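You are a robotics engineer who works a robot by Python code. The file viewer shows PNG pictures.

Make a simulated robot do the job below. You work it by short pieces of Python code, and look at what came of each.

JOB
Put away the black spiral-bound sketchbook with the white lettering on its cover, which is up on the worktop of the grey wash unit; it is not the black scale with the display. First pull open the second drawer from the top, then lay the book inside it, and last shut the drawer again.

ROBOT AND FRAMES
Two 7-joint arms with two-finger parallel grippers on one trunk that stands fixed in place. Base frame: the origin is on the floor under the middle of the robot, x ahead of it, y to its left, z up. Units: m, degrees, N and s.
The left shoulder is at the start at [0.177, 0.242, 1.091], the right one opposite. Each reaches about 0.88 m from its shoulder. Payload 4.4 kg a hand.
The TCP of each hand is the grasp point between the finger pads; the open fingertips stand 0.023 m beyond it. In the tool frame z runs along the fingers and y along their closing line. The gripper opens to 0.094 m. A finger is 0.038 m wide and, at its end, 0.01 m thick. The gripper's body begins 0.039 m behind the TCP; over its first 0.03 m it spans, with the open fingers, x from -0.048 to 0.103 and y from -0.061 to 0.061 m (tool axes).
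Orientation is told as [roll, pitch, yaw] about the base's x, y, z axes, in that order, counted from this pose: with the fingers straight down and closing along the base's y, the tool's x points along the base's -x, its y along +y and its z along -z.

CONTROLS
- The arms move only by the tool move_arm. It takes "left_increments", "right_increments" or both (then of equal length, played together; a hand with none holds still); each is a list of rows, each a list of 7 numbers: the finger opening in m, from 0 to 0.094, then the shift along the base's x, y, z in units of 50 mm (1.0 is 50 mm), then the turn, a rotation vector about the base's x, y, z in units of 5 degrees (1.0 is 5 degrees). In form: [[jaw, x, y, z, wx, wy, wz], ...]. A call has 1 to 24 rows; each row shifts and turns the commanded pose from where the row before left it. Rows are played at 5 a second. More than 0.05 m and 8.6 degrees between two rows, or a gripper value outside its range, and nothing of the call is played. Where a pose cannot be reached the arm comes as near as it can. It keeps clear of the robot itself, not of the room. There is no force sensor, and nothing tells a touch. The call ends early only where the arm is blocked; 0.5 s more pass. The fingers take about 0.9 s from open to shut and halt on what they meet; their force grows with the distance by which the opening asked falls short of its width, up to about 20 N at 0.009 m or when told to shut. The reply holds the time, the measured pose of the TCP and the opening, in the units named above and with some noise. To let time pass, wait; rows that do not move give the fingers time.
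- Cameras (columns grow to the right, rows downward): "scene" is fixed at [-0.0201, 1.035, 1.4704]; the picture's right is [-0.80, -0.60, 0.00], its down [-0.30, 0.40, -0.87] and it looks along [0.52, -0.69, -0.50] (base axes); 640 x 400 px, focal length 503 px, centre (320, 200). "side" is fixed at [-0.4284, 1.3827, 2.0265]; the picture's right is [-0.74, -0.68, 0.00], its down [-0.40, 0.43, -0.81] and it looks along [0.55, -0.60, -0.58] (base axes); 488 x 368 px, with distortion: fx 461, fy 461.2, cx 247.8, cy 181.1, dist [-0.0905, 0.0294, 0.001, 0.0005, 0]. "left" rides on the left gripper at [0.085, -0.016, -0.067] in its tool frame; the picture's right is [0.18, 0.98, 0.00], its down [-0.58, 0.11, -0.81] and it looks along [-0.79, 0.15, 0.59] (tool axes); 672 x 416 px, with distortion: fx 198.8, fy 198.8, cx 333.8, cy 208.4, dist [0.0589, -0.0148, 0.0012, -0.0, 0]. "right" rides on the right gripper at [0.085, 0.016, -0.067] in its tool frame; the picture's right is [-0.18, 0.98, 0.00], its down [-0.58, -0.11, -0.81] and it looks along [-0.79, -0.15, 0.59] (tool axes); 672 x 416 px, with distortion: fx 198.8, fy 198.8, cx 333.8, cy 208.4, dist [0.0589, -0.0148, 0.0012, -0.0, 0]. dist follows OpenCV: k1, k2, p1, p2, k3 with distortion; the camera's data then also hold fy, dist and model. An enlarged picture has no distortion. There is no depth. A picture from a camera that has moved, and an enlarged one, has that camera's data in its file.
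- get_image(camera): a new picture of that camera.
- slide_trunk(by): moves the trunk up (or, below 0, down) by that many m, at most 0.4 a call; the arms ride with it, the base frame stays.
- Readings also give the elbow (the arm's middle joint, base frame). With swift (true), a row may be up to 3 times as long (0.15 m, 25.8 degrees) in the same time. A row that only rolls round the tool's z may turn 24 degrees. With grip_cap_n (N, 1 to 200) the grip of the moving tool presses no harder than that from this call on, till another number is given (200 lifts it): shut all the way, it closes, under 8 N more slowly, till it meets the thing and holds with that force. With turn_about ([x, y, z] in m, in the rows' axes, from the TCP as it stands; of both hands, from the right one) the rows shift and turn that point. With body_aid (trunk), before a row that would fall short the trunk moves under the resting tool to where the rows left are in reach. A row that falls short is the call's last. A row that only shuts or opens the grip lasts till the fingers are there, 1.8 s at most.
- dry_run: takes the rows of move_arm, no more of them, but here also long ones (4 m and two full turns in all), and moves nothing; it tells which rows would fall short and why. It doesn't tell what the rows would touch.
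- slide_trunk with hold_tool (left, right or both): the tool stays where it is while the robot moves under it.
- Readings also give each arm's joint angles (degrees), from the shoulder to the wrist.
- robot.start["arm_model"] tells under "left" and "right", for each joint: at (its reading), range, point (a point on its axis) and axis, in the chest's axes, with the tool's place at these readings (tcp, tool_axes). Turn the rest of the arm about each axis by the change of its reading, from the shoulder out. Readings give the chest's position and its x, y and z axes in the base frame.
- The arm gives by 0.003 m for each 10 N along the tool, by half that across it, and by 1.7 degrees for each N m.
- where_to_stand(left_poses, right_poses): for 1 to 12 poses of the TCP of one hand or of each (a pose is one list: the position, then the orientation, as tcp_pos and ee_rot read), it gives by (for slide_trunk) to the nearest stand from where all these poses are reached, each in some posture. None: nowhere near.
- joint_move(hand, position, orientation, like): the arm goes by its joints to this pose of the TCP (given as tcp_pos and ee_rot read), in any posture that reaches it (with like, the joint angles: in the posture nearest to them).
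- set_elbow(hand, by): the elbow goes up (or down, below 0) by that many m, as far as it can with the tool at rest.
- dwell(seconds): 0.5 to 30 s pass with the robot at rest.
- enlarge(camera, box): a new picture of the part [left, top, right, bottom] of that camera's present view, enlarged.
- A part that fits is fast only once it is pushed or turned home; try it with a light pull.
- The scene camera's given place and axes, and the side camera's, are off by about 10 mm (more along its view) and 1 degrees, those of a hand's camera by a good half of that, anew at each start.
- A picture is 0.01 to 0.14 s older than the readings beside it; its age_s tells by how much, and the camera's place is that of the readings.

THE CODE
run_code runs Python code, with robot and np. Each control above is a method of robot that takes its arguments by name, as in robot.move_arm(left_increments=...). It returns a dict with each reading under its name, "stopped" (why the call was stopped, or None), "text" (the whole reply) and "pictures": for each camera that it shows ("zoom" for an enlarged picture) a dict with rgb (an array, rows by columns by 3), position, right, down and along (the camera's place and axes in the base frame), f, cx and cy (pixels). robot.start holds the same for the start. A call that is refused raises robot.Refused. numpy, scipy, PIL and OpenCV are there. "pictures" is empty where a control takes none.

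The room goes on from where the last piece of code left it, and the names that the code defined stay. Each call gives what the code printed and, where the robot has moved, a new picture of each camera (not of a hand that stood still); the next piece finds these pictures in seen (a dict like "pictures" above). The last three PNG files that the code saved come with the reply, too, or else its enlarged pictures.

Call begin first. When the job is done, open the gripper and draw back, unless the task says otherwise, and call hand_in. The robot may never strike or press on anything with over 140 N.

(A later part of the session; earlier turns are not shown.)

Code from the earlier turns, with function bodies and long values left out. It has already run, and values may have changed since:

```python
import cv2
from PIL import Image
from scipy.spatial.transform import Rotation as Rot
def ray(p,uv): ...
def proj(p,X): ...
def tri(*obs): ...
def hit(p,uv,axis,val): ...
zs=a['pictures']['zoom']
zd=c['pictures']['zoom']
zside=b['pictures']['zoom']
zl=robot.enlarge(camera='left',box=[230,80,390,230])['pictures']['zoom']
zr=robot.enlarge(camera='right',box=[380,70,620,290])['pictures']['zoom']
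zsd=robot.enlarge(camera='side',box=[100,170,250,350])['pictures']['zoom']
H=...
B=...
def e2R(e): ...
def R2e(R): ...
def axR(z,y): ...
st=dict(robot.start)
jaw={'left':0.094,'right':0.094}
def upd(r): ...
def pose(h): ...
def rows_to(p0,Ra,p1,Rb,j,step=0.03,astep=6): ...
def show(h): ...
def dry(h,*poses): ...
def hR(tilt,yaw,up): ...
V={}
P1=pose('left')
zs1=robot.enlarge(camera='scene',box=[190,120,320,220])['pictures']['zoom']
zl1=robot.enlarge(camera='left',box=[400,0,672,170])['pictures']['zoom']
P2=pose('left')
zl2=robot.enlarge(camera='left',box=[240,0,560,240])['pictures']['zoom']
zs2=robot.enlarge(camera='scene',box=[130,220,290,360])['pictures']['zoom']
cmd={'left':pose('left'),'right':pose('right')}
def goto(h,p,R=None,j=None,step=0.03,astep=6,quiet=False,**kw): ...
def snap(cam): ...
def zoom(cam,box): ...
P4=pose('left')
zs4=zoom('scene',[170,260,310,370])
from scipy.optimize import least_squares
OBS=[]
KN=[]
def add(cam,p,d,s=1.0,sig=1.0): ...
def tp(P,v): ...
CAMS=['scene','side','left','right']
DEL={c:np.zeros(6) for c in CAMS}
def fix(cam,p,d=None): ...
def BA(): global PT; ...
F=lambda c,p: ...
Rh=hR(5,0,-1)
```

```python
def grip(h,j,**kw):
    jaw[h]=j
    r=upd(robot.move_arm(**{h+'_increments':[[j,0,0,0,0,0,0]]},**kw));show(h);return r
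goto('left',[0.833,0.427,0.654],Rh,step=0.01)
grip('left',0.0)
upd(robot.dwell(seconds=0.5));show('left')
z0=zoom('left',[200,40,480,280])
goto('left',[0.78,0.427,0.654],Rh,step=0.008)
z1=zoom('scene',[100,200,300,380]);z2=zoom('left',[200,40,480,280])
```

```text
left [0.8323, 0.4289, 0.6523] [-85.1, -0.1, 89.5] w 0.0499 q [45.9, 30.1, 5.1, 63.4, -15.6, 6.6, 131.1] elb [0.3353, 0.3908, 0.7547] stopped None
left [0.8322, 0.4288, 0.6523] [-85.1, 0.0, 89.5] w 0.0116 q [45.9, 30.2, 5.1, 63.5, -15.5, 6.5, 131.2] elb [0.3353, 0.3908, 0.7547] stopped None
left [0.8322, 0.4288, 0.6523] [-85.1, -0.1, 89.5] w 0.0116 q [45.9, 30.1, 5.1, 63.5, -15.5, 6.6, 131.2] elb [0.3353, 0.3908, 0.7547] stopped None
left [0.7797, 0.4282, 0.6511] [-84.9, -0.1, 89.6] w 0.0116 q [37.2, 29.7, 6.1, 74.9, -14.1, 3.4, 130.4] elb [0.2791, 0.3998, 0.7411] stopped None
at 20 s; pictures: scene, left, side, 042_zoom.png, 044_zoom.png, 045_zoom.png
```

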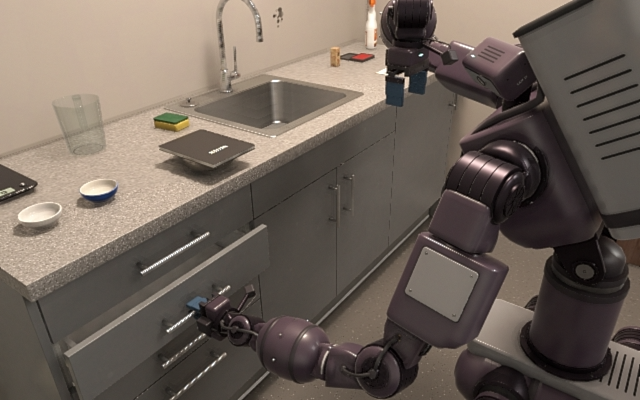

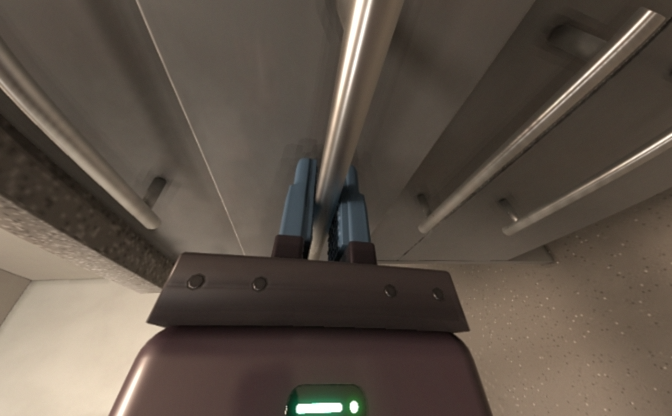

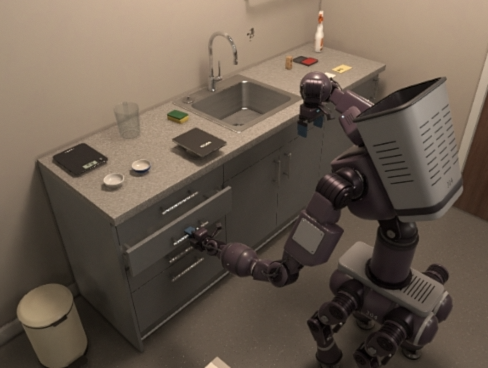

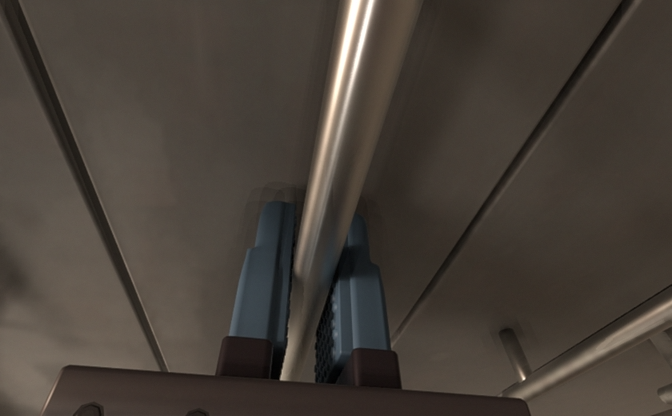

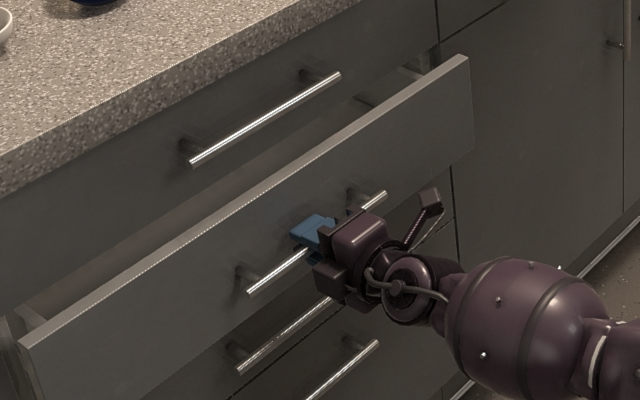

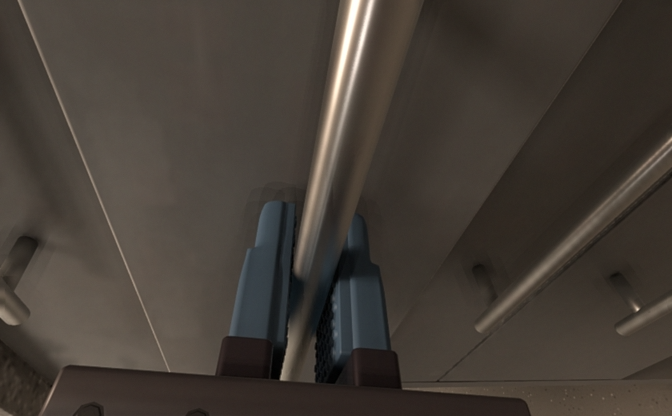

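```python
def bar_edges(p):
    g=p['rgb'][20:40,300:440].astype(float).mean((0,2))
    return 300+int(np.argmax(g))
ref=snap('left');print(bar_edges(ref))
for x in (0.73,0.68,0.64,0.60,0.57):
    r=goto('left',[x,0.427,0.654],Rh,step=0.01)
    p=snap('left');e=bar_edges(p)
    lag=st['left_tcp_pos'][0]-x
    print('  lag',round(lag,4),'bar',e)
    if r['stopped'] or lag>0.004 or abs(e-bar_edges(ref))>5 or st['left_width']<0.009:break
z2=zoom('left',[200,40,480,280])
```

```text
353
left [0.7314, 0.4278, 0.6516] [-85.0, -0.1, 89.6] w 0.0116 q [29.7, 28.9, 7.3, 83.5, -13.0, 2.2, 129.4] elb [0.231, 0.4097, 0.7357] stopped None
  lag 0.0014 bar 353
left [0.6815, 0.4276, 0.6518] [-85.0, 0.0, 89.5] w 0.0118 q [22.5, 27.7, 8.6, 90.8, -12.0, 2.1, 128.3] elb [0.18, 0.4118, 0.7363] stopped None
  lag 0.0015 bar 352
left [0.6405, 0.4285, 0.6534] [-85.0, -0.1, 89.5] w 0.0119 q [16.7, 26.4, 9.6, 96.0, -11.3, 2.8, 127.2] elb [0.1418, 0.4077, 0.7367] stopped None
  lag 0.0005 bar 352
left [0.6008, 0.4289, 0.653] [-85.0, -0.1, 89.5] w 0.0119 q [11.2, 25.0, 10.6, 100.3, -10.6, 4.0, 126.2] elb [0.1044, 0.4034, 0.7454] stopped None
  lag 0.0008 bar 352
left [0.5693, 0.4292, 0.6528] [-84.9, -0.1, 89.5] w 0.0119 q [7.0, 23.9, 11.2, 103.2, -10.1, 5.5, 125.3] elb [0.0732, 0.3981, 0.7529] stopped None
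  lag -0.0007 bar 352
at 27 s; pictures: scene, left, side, 058_zoom.png
```

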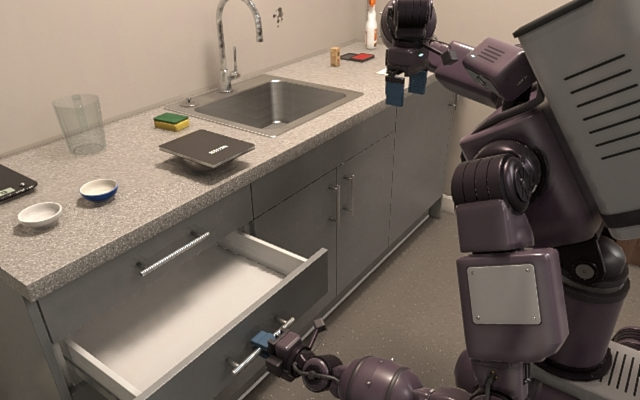

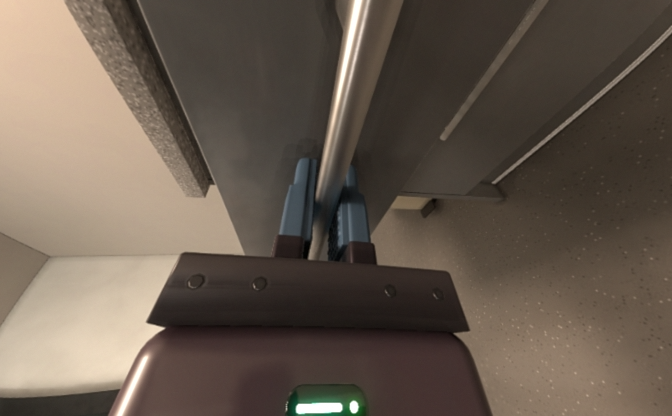

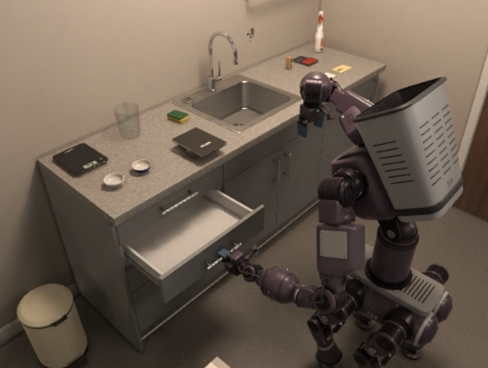

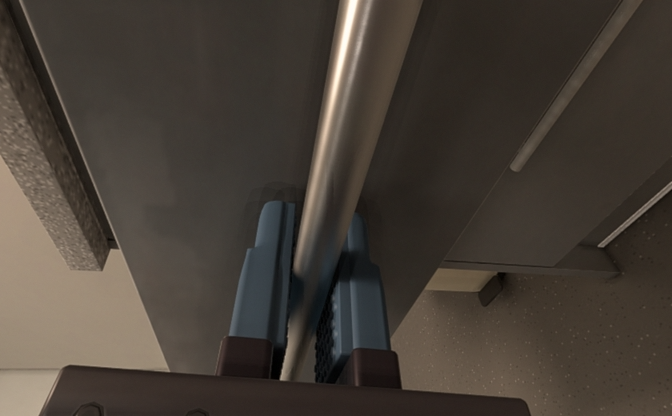

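```python
dry('left',([0.48,0.427,0.654],Rh),([0.43,0.427,0.654],Rh))
for x in np.arange(0.555,0.479,-0.015):
    r=goto('left',[x,0.427,0.654],Rh,step=0.005)
    p=snap('left');e=bar_edges(p)
    lag=st['left_tcp_pos'][0]-x
    print('  lag',round(lag,4),'bar',e)
    if r['stopped'] or lag>0.003 or abs(e-352)>2 or st['left_width']<0.009:break
z2=zoom('left',[200,40,480,280])
```

```text
every row is in reach
left [0.5545, 0.4283, 0.6525] [-84.9, 0.0, 89.5] w 0.0119 q [5.0, 23.4, 11.5, 104.5, -9.8, 6.2, 125.0] elb [0.0612, 0.397, 0.7554] stopped None
  lag -0.0005 bar 352
left [0.5406, 0.4277, 0.6522] [-84.9, 0.1, 89.4] w 0.0119 q [3.2, 21.8, 12.6, 105.7, -18.9, 7.4, 133.3] elb [0.0458, 0.3919, 0.7585] stopped None
  lag 0.0006 bar 351
left [0.5251, 0.4288, 0.6521] [-84.9, 0.1, 89.4] w 0.0117 q [1.2, 21.1, 12.9, 106.8, -18.6, 8.5, 132.7] elb [0.0324, 0.3839, 0.7611] stopped None
  lag 0.0001 bar 351
left [0.5108, 0.4274, 0.6515] [-85.0, 0.1, 89.4] w 0.0117 q [-0.6, 20.3, 13.3, 107.7, -18.4, 9.6, 132.3] elb [0.0223, 0.3819, 0.7656] stopped None
  lag 0.0008 bar 351
left [0.4961, 0.4287, 0.6518] [-84.9, 0.0, 89.4] w 0.0117 q [-2.7, 19.6, 13.6, 108.7, -18.1, 10.8, 131.7] elb [0.0076, 0.3774, 0.7761] stopped None
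  lag 0.0011 bar 351
left [0.4806, 0.4278, 0.6533] [-85.0, 0.0, 89.4] w 0.0117 q [-4.6, 18.8, 13.9, 109.5, -17.7, 12.1, 131.2] elb [-0.0043, 0.3714, 0.7781] stopped None
  lag 0.0006 bar 351
at 34 s; pictures: scene, left, side, 073_zoom.png
```

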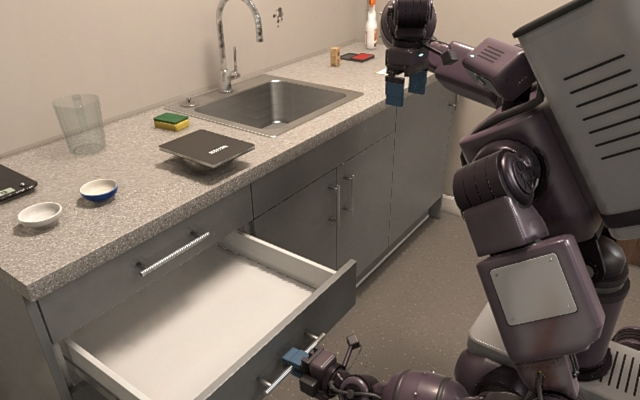

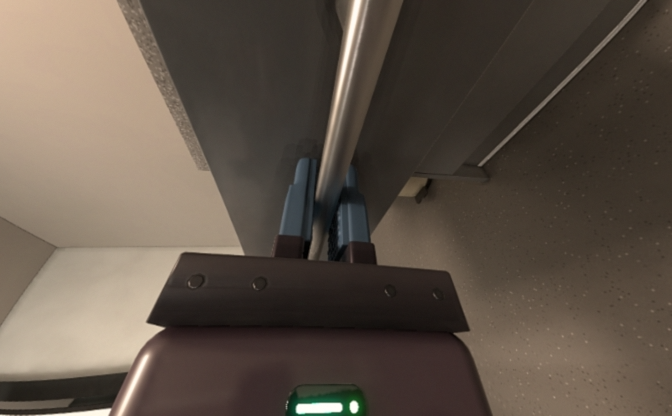

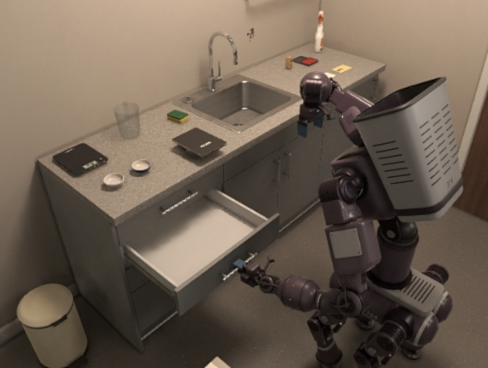

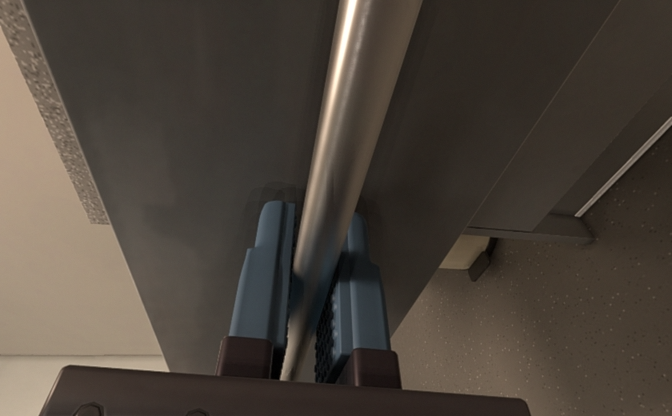

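```python
grip('left',0.05)
goto('left',[0.43,0.427,0.654],Rh,step=0.015)
zA=zoom('scene',[200,210,370,340]);zB=zoom('side',[110,180,290,320])
dry('left',([0.43,0.427,0.8],hR(20,0,-1)),([0.55,0.40,0.9],hR(20,0,-1)),([0.65,0.3,1.0],hR(10,0,-1)),([0.75,0.2,0.95],hR(0,0,-1)),([0.87,0.2,0.95],hR(0,0,-1)))
```

```text
left [0.4793, 0.4279, 0.6524] [-85.0, 0.1, 89.4] w 0.0497 q [-4.8, 18.8, 13.9, 109.5, -17.7, 12.3, 131.2] elb [-0.0052, 0.3714, 0.7778] stopped None
left [0.4278, 0.4296, 0.6517] [-85.0, 0.0, 89.4] w 0.0497 q [-11.2, 16.3, 14.8, 111.6, -16.5, 17.2, 129.5] elb [-0.0426, 0.3565, 0.7983] stopped None
every row is in reach
at 36 s; pictures: scene, left, side, 077_zoom.png, 078_zoom.png
```

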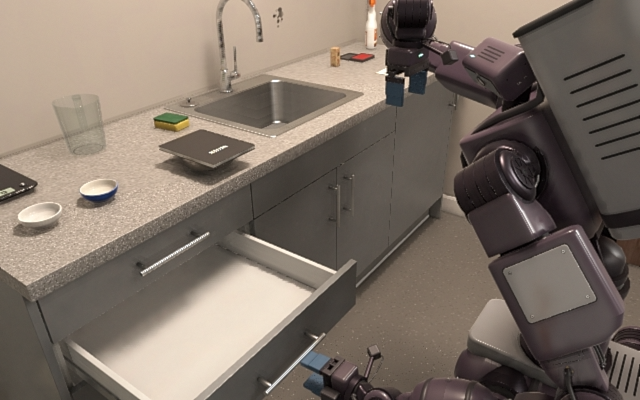

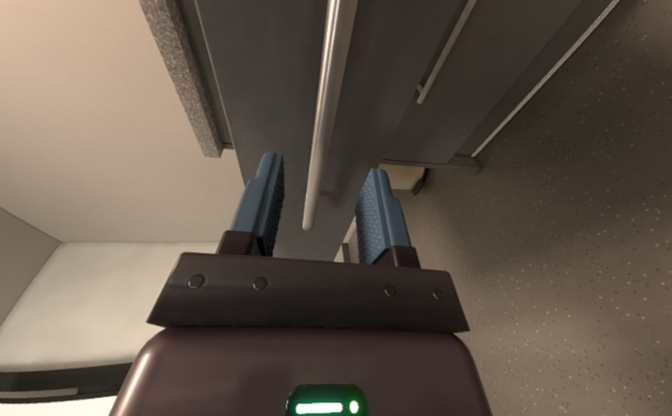

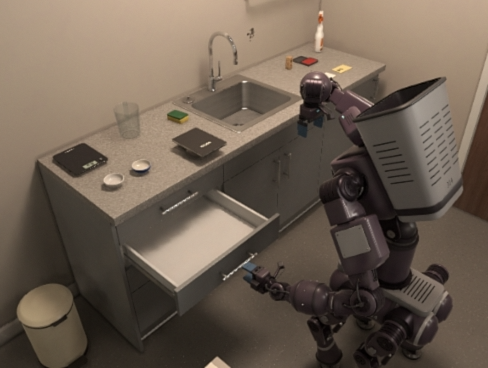

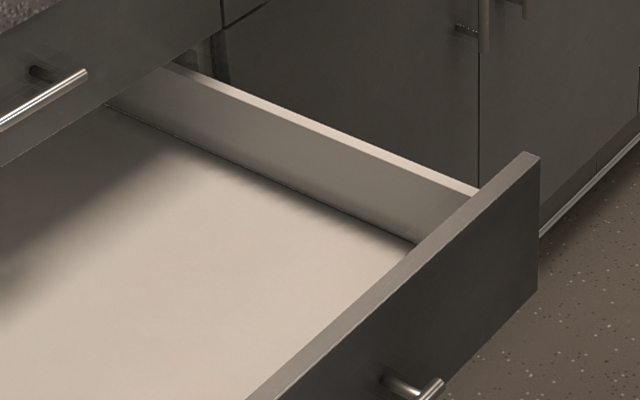

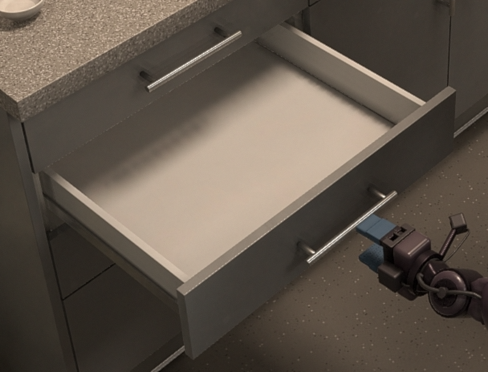

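```python
A_=F('scene',zA);B_=F('side',zB)
print('front top right outer',tri((A_,(541,157)),(B_,(456,90))),hit(A_,(541,157),0,0.517),hit(A_,(524,151),2,0.72))
print('front top left', hit(B_,(185,293),2,0.72),hit(B_,(177,288),2,0.72))
for x in (0.533,0.537):
    w=hit(A_,(470,197),0,x);print('wall inner top',w,hit(A_,(480,190),0,x),hit(A_,(163,66),1,w[1]),'floor',hit(A_,(105,104),1,w[1]),hit(A_,(416,245),1,w[1]))
    print('left wall',hit(B_,(190,277),0,x),hit(B_,(184,282),0,x))
goto('left',[0.43,0.427,0.80],hR(20,0,-1))
goto('left',[0.47,0.42,0.90],hR(25,0,-1))
```

```text
front top right outer (array([0.5241, 0.1269, 0.7195]), array([0.0011, 0.0011])) [0.517  0.1398 0.7312] [0.5409 0.1276 0.72  ]
front top left [0.5196 0.7228 0.72  ] [0.5347 0.7245 0.72  ]
wall inner top [0.533  0.2164 0.7319] [0.533  0.2028 0.7302] [0.8631 0.2164 0.7308] floor [0.9483 0.2164 0.6576] [0.5863 0.2164 0.6601]
left wall [0.533  0.7018 0.725 ] [0.533  0.7128 0.7239]
wall inner top [0.537  0.2107 0.7266] [0.537  0.1969 0.7249] [0.8695 0.2107 0.7254] floor [0.9553 0.2107 0.6517] [0.5907 0.2107 0.6542]
left wall [0.537  0.699  0.7196] [0.537  0.7101 0.7184]
left [0.4303, 0.4291, 0.7988] [-70.0, 0.1, 89.5] w 0.0497 q [-25.1, 41.1, 19.4, 139.8, -4.6, -17.5, 141.4] elb [-0.0565, 0.4908, 0.9284] stopped None
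left [0.4451, 0.4266, 0.8345] [-68.4, -0.1, 89.6] w 0.0497 q [-28.0, 52.5, 22.1, 143.8, -10.6, -25.4, 157.2] elb [-0.0213, 0.5422, 0.9792] stopped None
at 39 s; pictures: scene, left, side
```

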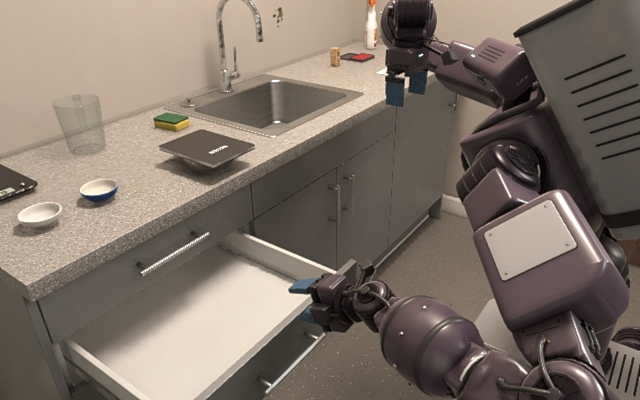

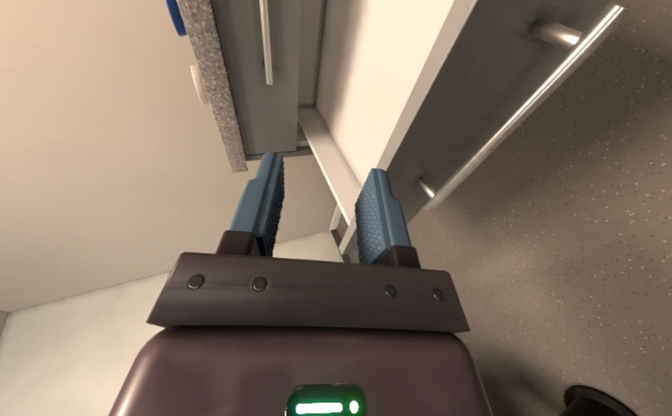

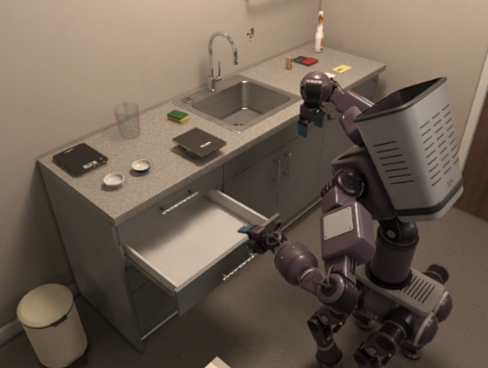

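```python
print(st['text'])
cmd['left']=pose('left')
def goto(h,p,R=None,j=None,step=0.03,astep=6,quiet=False,**kw):
    p0,Ra=cmd[h]
    if R is None:R=Ra
    if j is not None: jaw[h]=j
    rows=rows_to(p0,Ra,p,R,jaw[h],step,astep)
    rows=[list(map(float,x)) for x in rows]
    for i in range(0,len(rows),24):
        r=upd(robot.move_arm(**{h+'_increments':rows[i:i+24]},**kw))
        f=min(1,(i+24)/len(rows))
        pe=p0+(np.array(p)-p0)*f
        Re=Rot.from_rotvec(Rot.from_matrix(R@Ra.T).as_rotvec()*f).as_matrix()@Ra
        pm,Rm=pose(h)
        if r['stopped'] or 'short' in r['text'] or np.linalg.norm(pm-pe)>0.01 or Rot.from_matrix(Rm@Re.T).magnitude()>0.06:
            cmd[h]=pose(h);print(r['text']);raise RuntimeError('move ended short')
    cmd[h]=(np.array(p,float),R)
    if not quiet: show(h)
    return r
AM=robot.start['arm_model']
def fk(h,q,chest=None):
    m=AM[h];Rr=np.eye(3);t=np.zeros(3);pts=[]
    for i in range(7):
        a=np.array(m['axis'][i]);a=a/np.linalg.norm(a);pt=np.array(m['point'][i])
        pts.append(Rr@pt+t)
        Ri=Rot.from_rotvec(a*np.radians(q[i]-m['at'][i])).as_matrix()
        t=t+Rr@(pt-Ri@pt);Rr=Rr@Ri
    pts.append(Rr@np.array(m['tcp'])+t)
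    Rt=Rr@np.array(m['tool_axes']).T
    cp,C=chest or (np.array(st['chest position']),np.array(st['chest axes']).T)
    return np.array([cp+C@p for p in pts]),C@Rt
pts,Rt=fk('left',st['left_joint angles']);print(pts,R2e(Rt))
L=F('left',seen['left'])
Image.fromarray(seen['left']['rgb']).resize((1344,832),Image.LANCZOS).save('L5.png');V['L5']=seen['left']
```

```text
time_s: 38.9
left_tcp_pos: [0.4451, 0.4266, 0.8345]
left_ee_rot: [-68.4, -0.1, 89.6]
left_width: 0.0497
left_joint angles: [-28.0, 52.5, 22.1, 143.8, -10.6, -25.4, 157.2]
left_elbow: [-0.0213, 0.5422, 0.9792]
left hand out of reach, approached as far as the arm can: row 2 (row 2: joint 4 at its end (1 is at the shoulder); short by 0.014 m and 1.0 degrees)
right_tcp_pos: [0.4586, 0.0408, 1.1498]
right_ee_rot: [0.0, 0.0, 0.0]
right_width: 0.0939
right_joint angles: [129.1, 34.6, -46.1, 118.4, 114.7, -112.3, 119.6]
right_elbow: [0.5886, -0.2495, 1.1686]
left joints allow a turn about the tool's z of: [360.0, -40.0]
trunk travel left (down, up): [-0.094, 0.294]
chest position: [0.1726, 0.0, 1.0851]
chest axes: [[0.8405, -0.0001, -0.5419], [0.0, 1.0, -0.0001], [0.5419, 0.0, 0.8405]]
[[ 0.1894  0.1708  1.0742]
 [ 0.1821  0.244   1.0819]
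 [ 0.1144  0.33    1.0563]
 [-0.0213  0.542   0.9772]
 [ 0.0845  0.5212  0.937 ]
 [ 0.2954  0.4267  0.8944]
 [ 0.3465  0.4263  0.874 ]
 [ 0.4458  0.4256  0.8343]] [-68.2207  -0.0656  89.5691]
at 39 s; pictures: L5.png
```

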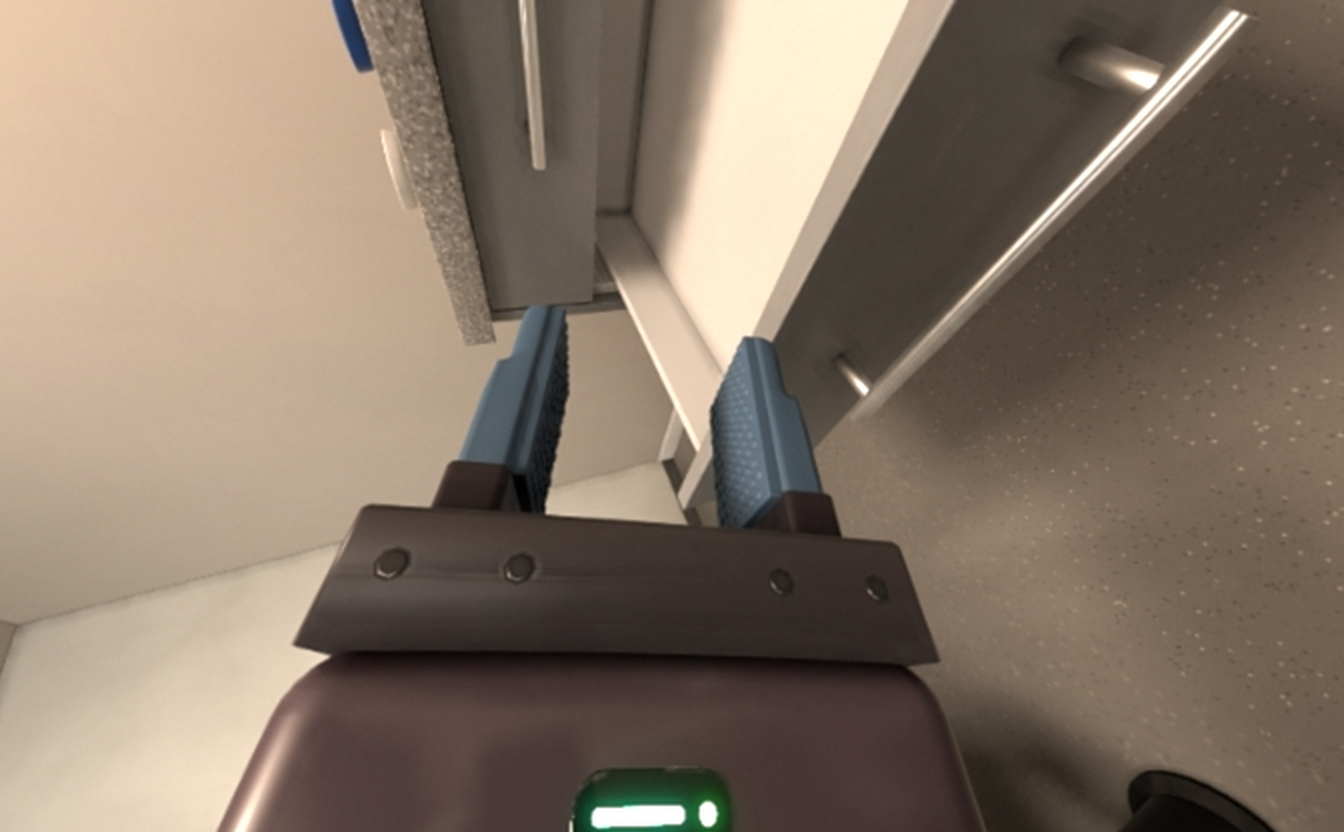

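```python
for y in (0.678,0.683,0.688):
    print(y,[hit(L,np.array(u)/2,1,y) for u in [(632,215),(722,372),(600,245),(698,448)]])
print('handle',hit(L,(1242/2,14/2),2,0.653),hit(L,(862/2,415/2),2,0.653))
dry('left',([0.56,0.40,0.88],hR(20,0,-1)),([0.66,0.3,0.96],hR(10,0,-1)),([0.74,0.16,0.945],hR(0,0,-1)))
goto('right',[0.45,-0.15,1.15])
goto('left',[0.56,0.40,0.88],hR(20,0,-1))
goto('left',[0.66,0.30,0.96],hR(10,0,-1))
goto('left',[0.74,0.16,0.945],hR(0,0,-1),j=0.094)
upd(robot.dwell(seconds=0.5))
V['L6']=snap('left');z6=zoom('left',[200,0,460,200])
```

```text
0.678 [array([1.0156, 0.678 , 0.6199]), array([0.6553, 0.678 , 0.6208]), array([0.9335, 0.678 , 0.6981]), array([0.5606, 0.678 , 0.6964])]
0.683 [array([1.0247, 0.683 , 0.6163]), array([0.6592, 0.683 , 0.6172]), array([0.9414, 0.683 , 0.6957]), array([0.5631, 0.683 , 0.6939])]
0.688 [array([1.0339, 0.688 , 0.6127]), array([0.6631, 0.688 , 0.6136]), array([0.9494, 0.688 , 0.6932]), array([0.5656, 0.688 , 0.6914])]
handle [0.4789 0.3282 0.653 ] [0.4767 0.5212 0.653 ]
every row is in reach
time_s: 40.2
left_tcp_pos: [0.4446, 0.4266, 0.8347]
left_ee_rot: [-68.4, -0.1, 89.6]
left_width: 0.0497
left_joint angles: [-27.9, 52.4, 22.1, 143.8, -10.7, -25.4, 157.1]
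left_elbow: [-0.0213, 0.5422, 0.9792]
right_tcp_pos: [0.4564, 0.0222, 1.1516]
right_ee_rot: [0.0, -0.1, 0.0]
right_width: 0.0939
right_joint angles: [130.4, 39.1, -47.7, 120.8, 117.0, -109.7, 118.2]
right_elbow: [0.5828, -0.2719, 1.1843]
right hand out of reach, approached as far as the arm can: row 1 (row 1: the arm would meet the robot's body; short by 0.008 m and 0.0 degrees)
right joints allow a turn about the tool's z of: [70.0, 0.0]
trunk travel left (down, up): [-0.094, 0.294]
chest position: [0.1709, 0.0008, 1.0861]
chest axes: [[0.8414, -0.0001, -0.5404], [0.0, 1.0, -0.0002], [0.5404, 0.0002, 0.8414]]
Traceback (most recent call last):
  File "code17", line 6, in <module>
    goto('right',[0.45,-0.15,1.15])
    ~~~~^^^^^^^^^^^^^^^^^^^^^^^^^^^
  File "code16", line 17, in goto
    cmd[h]=pose(h);print(r['text']);raise RuntimeError('move ended short')
                                    ^^^^^^^^^^^^^^^^^^^^^^^^^^^^^^^^^^^^^^
RuntimeError: move ended short
at 40 s; pictures: scene, right, side
```

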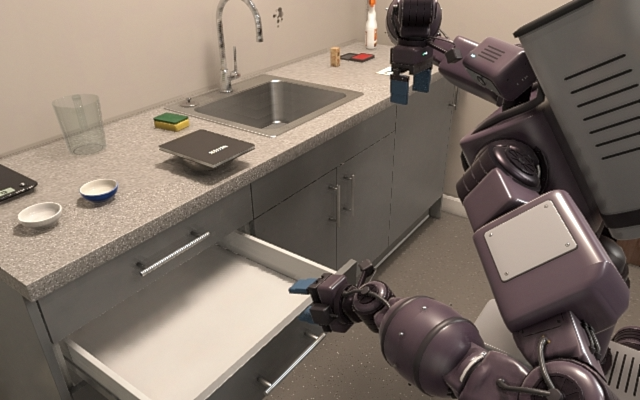

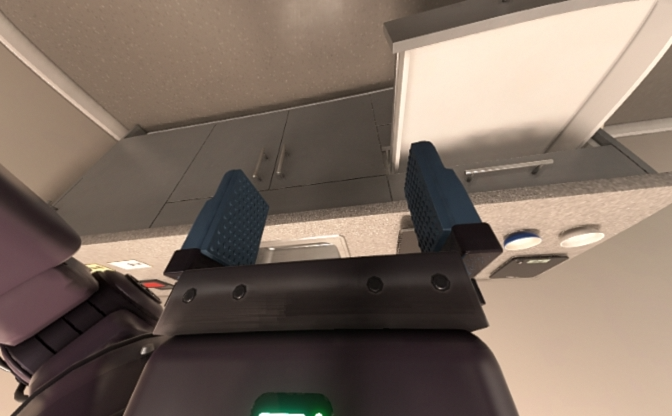

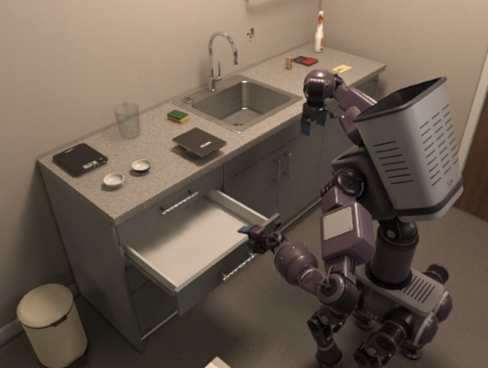

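```python
V['R7']=seen['right']
zr7=zoom('right',[370,0,672,200])
Rr=cmd['right'][1]
dry('right',([0.54,0.0,1.12],Rr),([0.54,-0.18,1.10],Rr))
```

```text
every row is in reach
at 40 s; pictures: scene, side, 087_zoom.png
```

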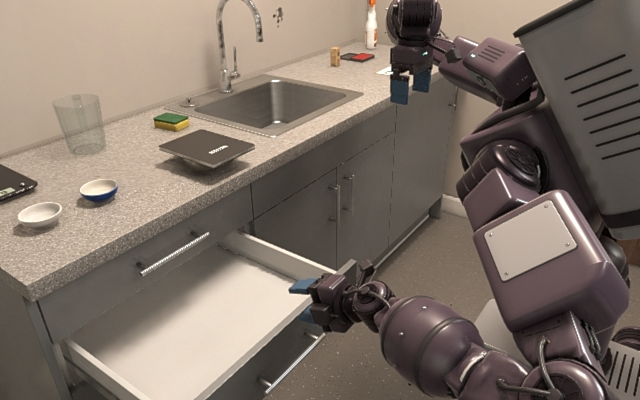

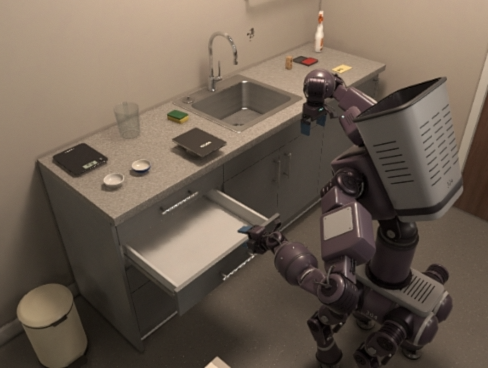

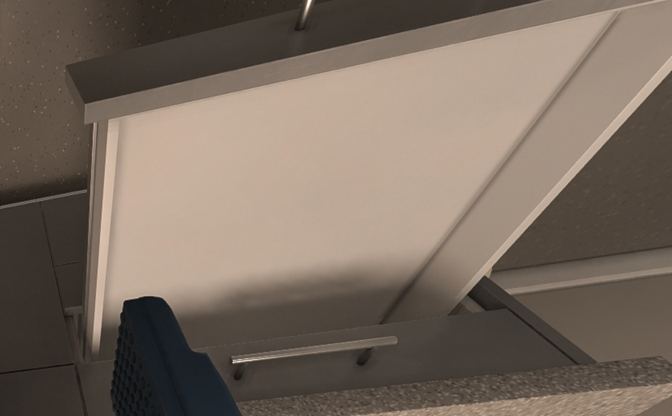

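```python
def plane(p,a,b):
    o,d1=ray(p,a);_,d2=ray(p,b);n=np.cross(d1,d2);return o,n/np.linalg.norm(n)
def line_at_x(pl1,pl2,x):
    A=np.array([pl1[1],pl2[1],[1,0,0]]);return np.linalg.solve(A,[pl1[1]@pl1[0],pl2[1]@pl2[0],x])
R7=F('right',zr7)
for x in (0.65,0.9): print('left floor line',line_at_x(plane(R7,(619,13),(381,321)),plane(L,(316,107.5),(361,186)),x))
goto('right',[0.54,0.0,1.12]);goto('right',[0.54,-0.18,1.10])
goto('left',[0.56,0.40,0.88],hR(20,0,-1))
goto('left',[0.66,0.30,0.96],hR(10,0,-1))
goto('left',[0.74,0.16,0.945],hR(0,0,-1),j=0.094)
upd(robot.dwell(seconds=0.5))
V['L6']=snap('left');z6=zoom('left',[200,0,460,200])
```

```text
left floor line [0.65   0.6483 0.6421]
left floor line [0.9    0.6551 0.6365]
right [0.5403, -0.0014, 1.1192] [0.0, 0.0, 0.0] w 0.0939 q [134.0, 51.1, -63.0, 116.0, 113.5, -100.2, 98.8] elb [0.5621, -0.3426, 1.2062] stopped None
right [0.5395, -0.1814, 1.1004] [0.0, -0.1, 0.0] w 0.0939 q [121.4, 80.6, -56.2, 129.4, 115.6, -101.1, 81.3] elb [0.4584, -0.5087, 1.1844] stopped None
left [0.5583, 0.3996, 0.8818] [-69.6, 0.2, 89.7] w 0.0497 q [-2.6, 61.3, 18.8, 141.0, 8.6, -43.1, 146.9] elb [0.1095, 0.5774, 0.921] stopped None
left [0.6586, 0.2995, 0.96] [-80.0, 0.1, 90.1] w 0.0497 q [35.1, 59.6, -3.5, 138.3, 0.8, -62.8, 147.6] elb [0.2862, 0.5463, 0.8652] stopped None
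left [0.7403, 0.1608, 0.9462] [-89.8, 0.1, 90.1] w 0.0937 q [55.5, 38.7, -24.2, 123.1, -24.5, -63.2, 146.9] elb [0.3933, 0.4143, 0.7969] stopped None
at 50 s; pictures: scene, right, left, side, 097_zoom.png
```

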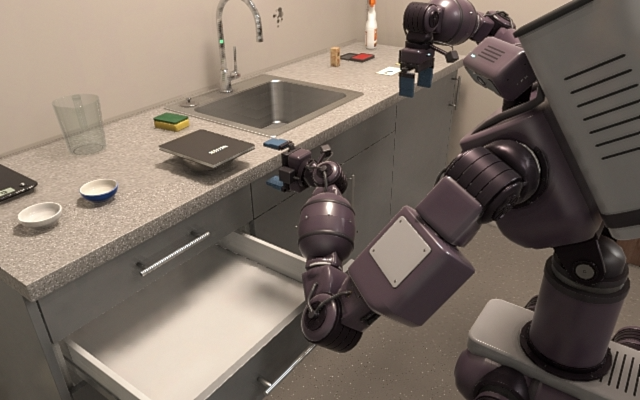

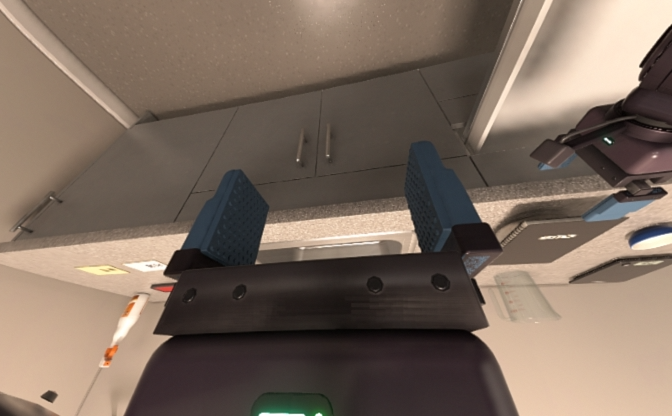

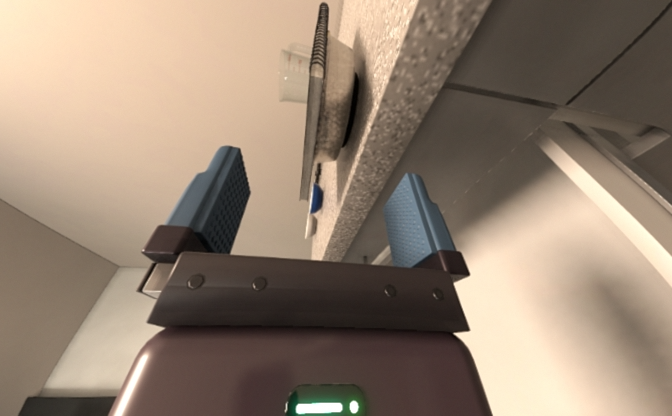

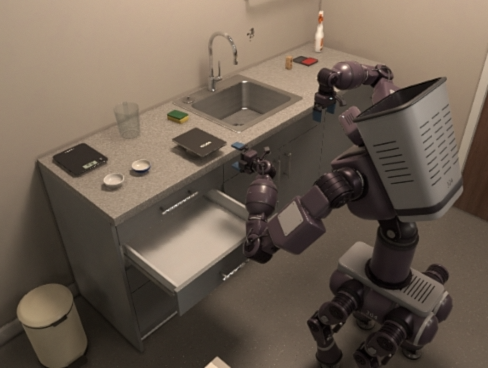

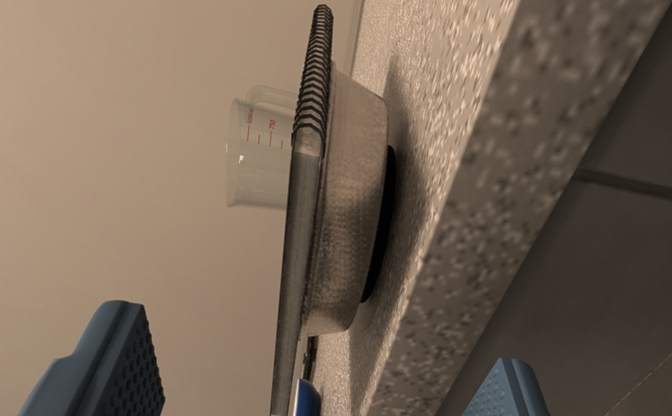

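```python
V['R8']=seen['right']
Z6=F('left',z6)
for u in [(331,63),(305,338),(391,146),(366,302)]:
    o,d=ray(Z6,u);print(u,o,'az',np.degrees(np.arctan2(d[1],d[0])),'el',np.degrees(np.arcsin(d[2])))
zr8=zoom('right',[480,170,672,290])
r=upd(robot.set_elbow(hand='left',by=0.15));show('left');print(r['text'])
goto('left',[0.78,0.20,0.935],hR(0,0,-1),j=0.094)
upd(robot.dwell(seconds=0.5))
V['L7']=snap('left');z7=zoom('left',[200,0,460,260]);zs7=zoom('scene',[150,115,280,195])
```

```text
(331, 63) [0.6727 0.0658 0.9571] az 12.962403141397953 el -0.93134723083115
(305, 338) [0.6727 0.0658 0.9571] az 41.316200696302644 el -2.029689914827971
(391, 146) [0.6727 0.0658 0.9571] az 18.634377346465705 el -8.596793872152416
(366, 302) [0.6727 0.0658 0.9571] az 35.68209302203678 el -9.103009681700104
left [0.7408, 0.161, 0.9457] [-89.8, 0.1, 90.0] w 0.0937 q [70.8, 58.3, -47.6, 123.9, -22.4, -73.5, 172.1] elb [0.4488, 0.4846, 0.913] stopped None
time_s: 51.8
left_tcp_pos: [0.7408, 0.161, 0.9457]
left_ee_rot: [-89.8, 0.1, 90.0]
left_width: 0.0937
left_joint angles: [70.8, 58.3, -47.6, 123.9, -22.4, -73.5, 172.1]
left_elbow: [0.4488, 0.4846, 0.913]
left hand out of reach, approached as far as the arm can: row 1
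right_tcp_pos: [0.5401, -0.1814, 1.0992]
right_ee_rot: [0.0, 0.0, 0.0]
right_width: 0.0939
right_joint angles: [122.9, 80.9, -57.6, 129.4, 115.9, -100.5, 81.0]
right_elbow: [0.4598, -0.5106, 1.1853]
trunk travel left (down, up): [-0.094, 0.294]
chest position: [0.1707, 0.0006, 1.0864]
chest axes: [[0.8406, 0.0, -0.5416], [0.0, 1.0, 0.0], [0.5416, 0.0, 0.8406]]
left [0.7791, 0.1986, 0.9352] [-89.8, 0.1, 90.0] w 0.0937 q [63.7, 55.8, -36.2, 116.8, -21.8, -61.4, 167.2] elb [0.4233, 0.4854, 0.8856] stopped None
at 54 s; pictures: scene, left, side, 099_zoom.png, 104_zoom.png, 105_zoom.png
```

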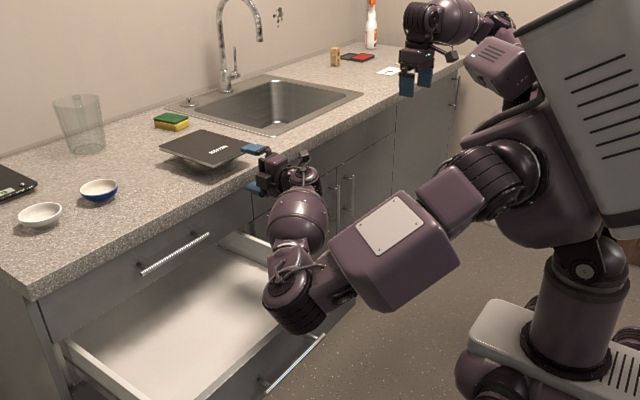

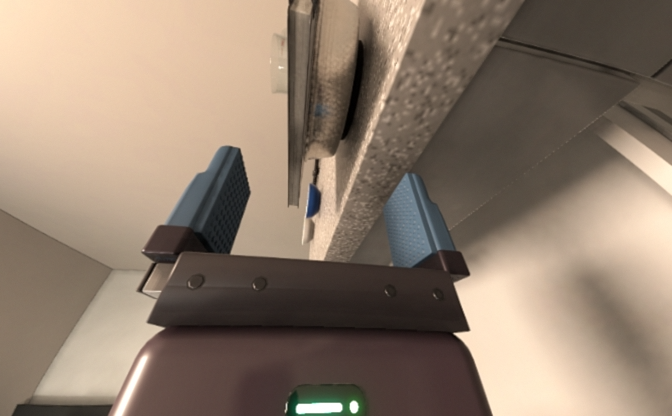

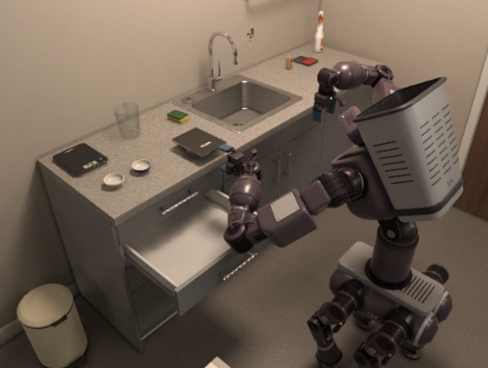

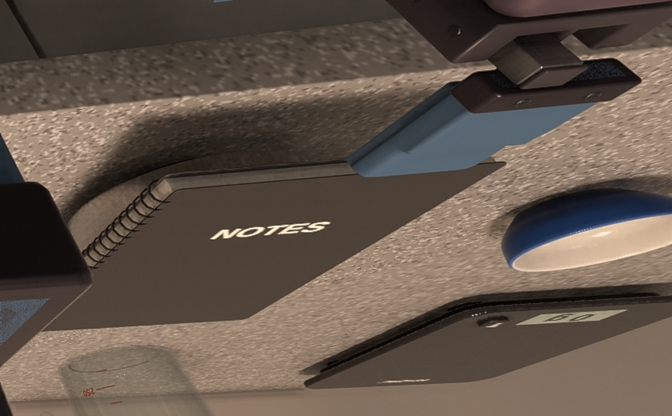

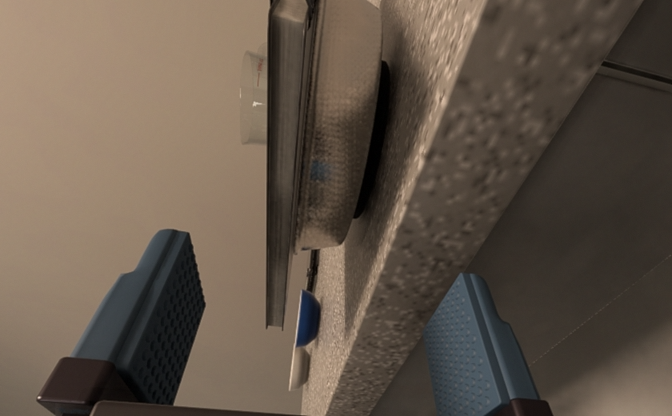

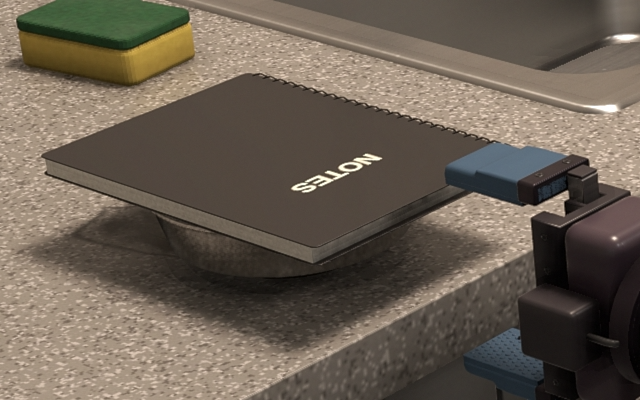

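```python
add('left',z7,{'near-left':(266,327),'nl-bot':(283,329)},1,1.5)
add('left',V['L6'],{'near-left':(300,199)},1,1)
add('left',z6,{'near-right':(292,152)},1,3)
add('right',zr8,{'near-left':(506,162),'near-right':(171,190),'far-left':(248,318)},1,2)
add('scene',zs7,{'near-left':(316,248),'nl-bot':(316,263),'far-left':(41,157),'far-right':(247,72)},1,2)
P7=pose('left')
KN.append(('scene',zs7,tp(P7,[-0.018,-0.047,0.023]),np.array((445,183.)),5));KN.append(('scene',zs7,tp(P7,[-0.018,0.047,0.023]),np.array((464,354.)),5))
BA()
Z6=F('left',z6);Z7=F('left',z7)
def tangents(lst):
    A=[];b=[]
    for p,u,s in lst:
        o,d=ray(p,u);n=np.array([-d[1],d[0]]);n/=np.linalg.norm(n)
        A.append([n[0],n[1],s]);b.append(n@o[:2])
    return np.linalg.lstsq(np.array(A),np.array(b),rcond=None)
print('rim',tangents([(Z6,(331,61),-1),(Z6,(303,340),1),(Z7,(296,253),1)])[0])
print('base',tangents([(Z6,(391,146),-1),(Z6,(364,302),1),(Z7,(357,219),1),(Z7,(386,61),-1)])[:2])
for u in [(268,150),(293,150),(266,320),(284,320)]: print(u,hit(Z7,u,0,0.845))
for u in [(485,0),(305,400)]: print('counter top edge',hit(Z7,u,0,0.83))
print('counter edge',line_at_x(plane(Z7,(485,0),(325,415)),plane(F('scene',zs7),(245,398),(530,240)),0.83) if False else '')
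pl1=plane(Z7,(485,0),(325,415));pl2=plane(F('scene',zs7),(245,398),(530,240))
print('edge',np.linalg.solve(np.array([pl1[1],pl2[1],[0,1,0]]),[pl1[1]@pl1[0],pl2[1]@pl2[0],0.25]))
```

```text
scene [ 0.0118 -0.0028  0.0192] [0.9682 0.4797 1.1959]
side [ 0.0034  0.0004 -0.0043] [ 0.1022  0.1075 -0.0149]
left [ 0.0086 -0.0054 -0.0068] [ 0.1701 -0.1172 -0.5045]
right [ 0.0058  0.0011 -0.0039] [ 0.0702 -0.5557 -0.8077]
1+ [0.827  0.5277 0.7971]
1- [0.8293 0.3285 0.7964]
2+ [0.8277 0.5271 0.6534]
2- [0.8291 0.3282 0.6521]
3+ [0.8279 0.5258 0.5096]
3- [0.8297 0.3276 0.5089]
4+ [0.8298 0.5259 0.3848]
4- [0.8312 0.3268 0.3842]
far-left [1.0429 0.2778 0.9618]
far-right [1.0406 0.1346 0.9648]
near-left [0.8376 0.2766 0.9617]
near-right [0.8385 0.1287 0.9623]
nl-bot [0.8381 0.2763 0.9522]
rms 0.5156564289070692
rim [0.8796 0.1718 0.0581]
base (array([0.9313, 0.1983, 0.0435]), array([0.]))
(268, 150) [0.845  0.1692 0.9631]
(293, 150) [0.845  0.1673 0.9535]
(266, 320) [0.845  0.2784 0.9632]
(284, 320) [0.845  0.2762 0.9517]
counter top edge [0.83   0.1136 0.9071]
counter top edge [0.83   0.3636 0.9281]
counter edge 
edge [0.8396 0.25   0.9037]
at 54 s; pictures: none, as the robot has not moved
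```

```python
Rb=hR(0,0,-1)
goto('left',[0.79,0.204,0.958],Rb,j=0.036,step=0.01)
upd(robot.dwell(seconds=0.6))
goto('left',[0.822,0.204,0.958],Rb,step=0.008)
upd(robot.dwell(seconds=0.5));show('left')
z8=zoom('left',[200,40,460,260]);zs8=zoom('scene',[170,125,280,195]);zr9=zoom('right',[480,170,672,290])
```

```text
left [0.7881, 0.2011, 0.9593] [-89.8, 0.1, 90.0] w 0.0366 q [63.3, 53.1, -30.3, 116.4, -18.3, -60.0, 160.4] elb [0.4273, 0.4737, 0.8734] stopped None
left [0.8211, 0.2016, 0.96] [-89.9, 0.1, 90.0] w 0.0366 q [63.3, 46.6, -24.7, 110.2, -17.5, -54.7, 153.2] elb [0.4344, 0.4438, 0.8484] stopped None
left [0.8215, 0.2022, 0.9585] [-89.9, 0.1, 90.0] w 0.0366 q [63.3, 46.6, -24.8, 110.2, -17.5, -54.7, 153.2] elb [0.4367, 0.4431, 0.8489] stopped None
at 58 s; pictures: scene, left, side, 111_zoom.png, 112_zoom.png, 113_zoom.png
```

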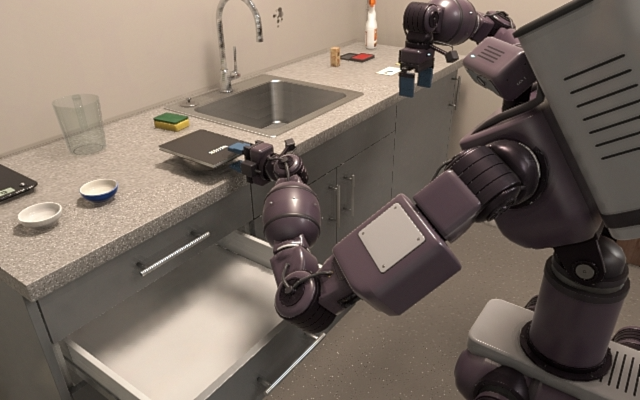

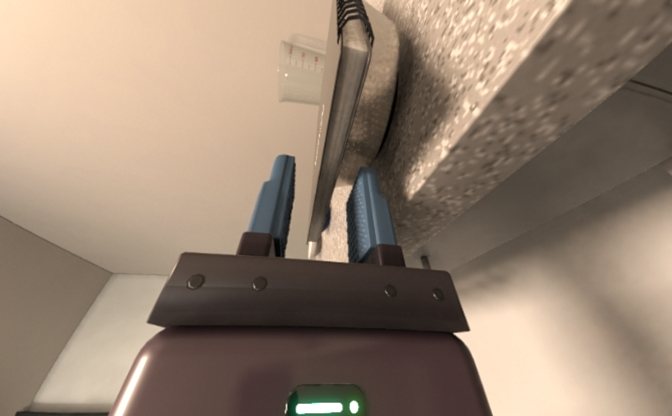

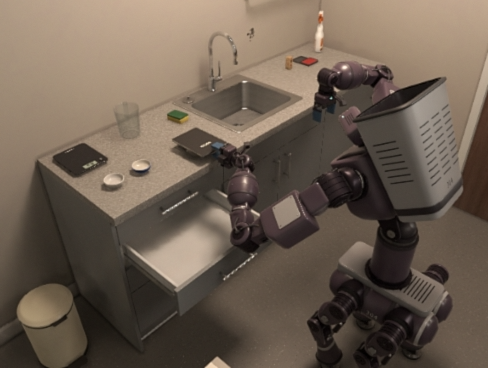

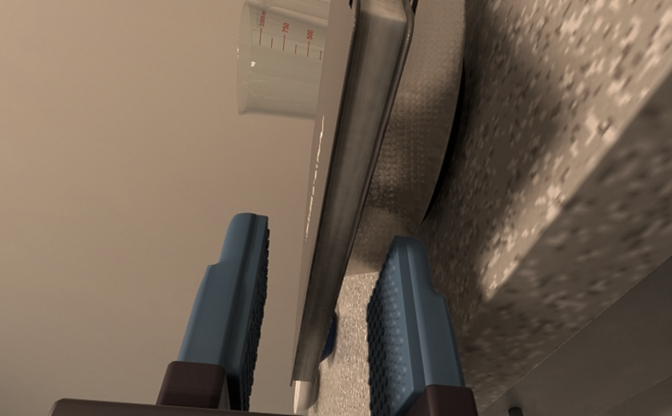

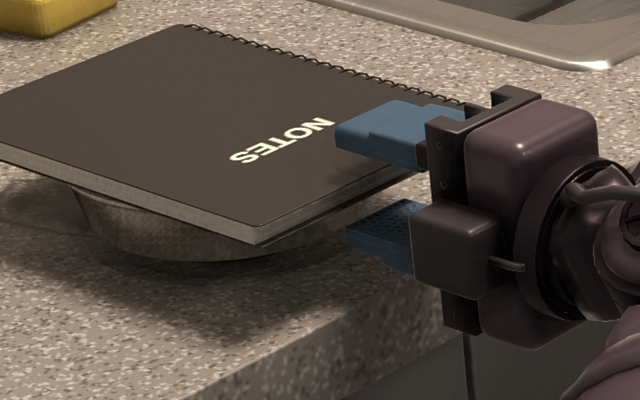

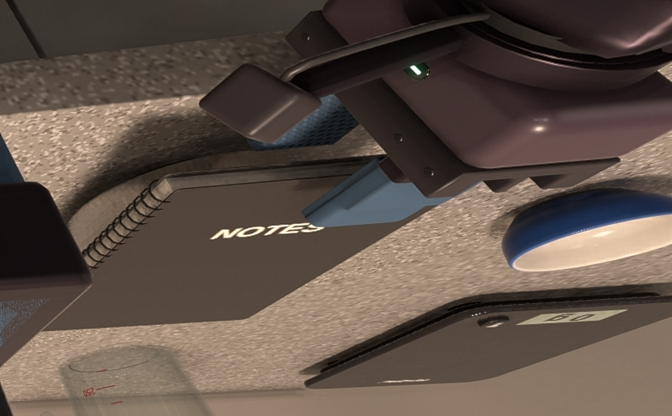

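```python
Z8=F('left',z8)
for u in [(343,276),(378,272)]:
    o,d=ray(Z8,u);print(o,np.degrees(np.arctan2(d[1],d[0])),np.degrees(np.arcsin(d[2])))
print('wall z~.945',tangents([(Z6,(338,68),-1),(Z6,(310,337),1),(Z7,(303,250),1),(Z8,(343,276),1)])[:2])
def circ(c,r,z): 
    t=np.linspace(0,2*np.pi,200);return np.c_[c[0]+r*np.cos(t),c[1]+r*np.sin(t),z+0*t]
def overlay(p,curves,name,s=2):
    im=np.array(Image.fromarray(p['rgb']).resize((p['rgb'].shape[1]*s,p['rgb'].shape[0]*s),Image.LANCZOS))
    for col,cv in curves:
        uv=np.array([proj(p,X) for X in cv]);uv=(uv+0.5)*s-0.5
        cv2.polylines(im,[np.round(uv).astype(np.int32)],False,col,1,cv2.LINE_AA)
    Image.fromarray(im).save(name)
cs=[((255,0,0),circ((0.94,0.2035),0.0737,0.951)),((0,255,0),circ((0.94,0.2035),0.061,0.917)),((0,255,255),[PT[k] for k in('near-left','near-right','far-right','far-left','near-left')])]
overlay(Z8,cs,'o1.png',1);overlay(F('scene',zs7),cs,'o2.png',1);overlay(F('right',zr8),cs,'o3.png',1)
```

```text
[0.7535 0.1069 0.9688] 47.11769395355455 -7.892662416466332
[0.7535 0.1069 0.9688] 45.82054752326842 -12.926976848738963
wall z~.945 (array([0.9438, 0.2041, 0.0733]), array([0.]))
at 58 s; pictures: o1.png, o2.png, o3.png
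```

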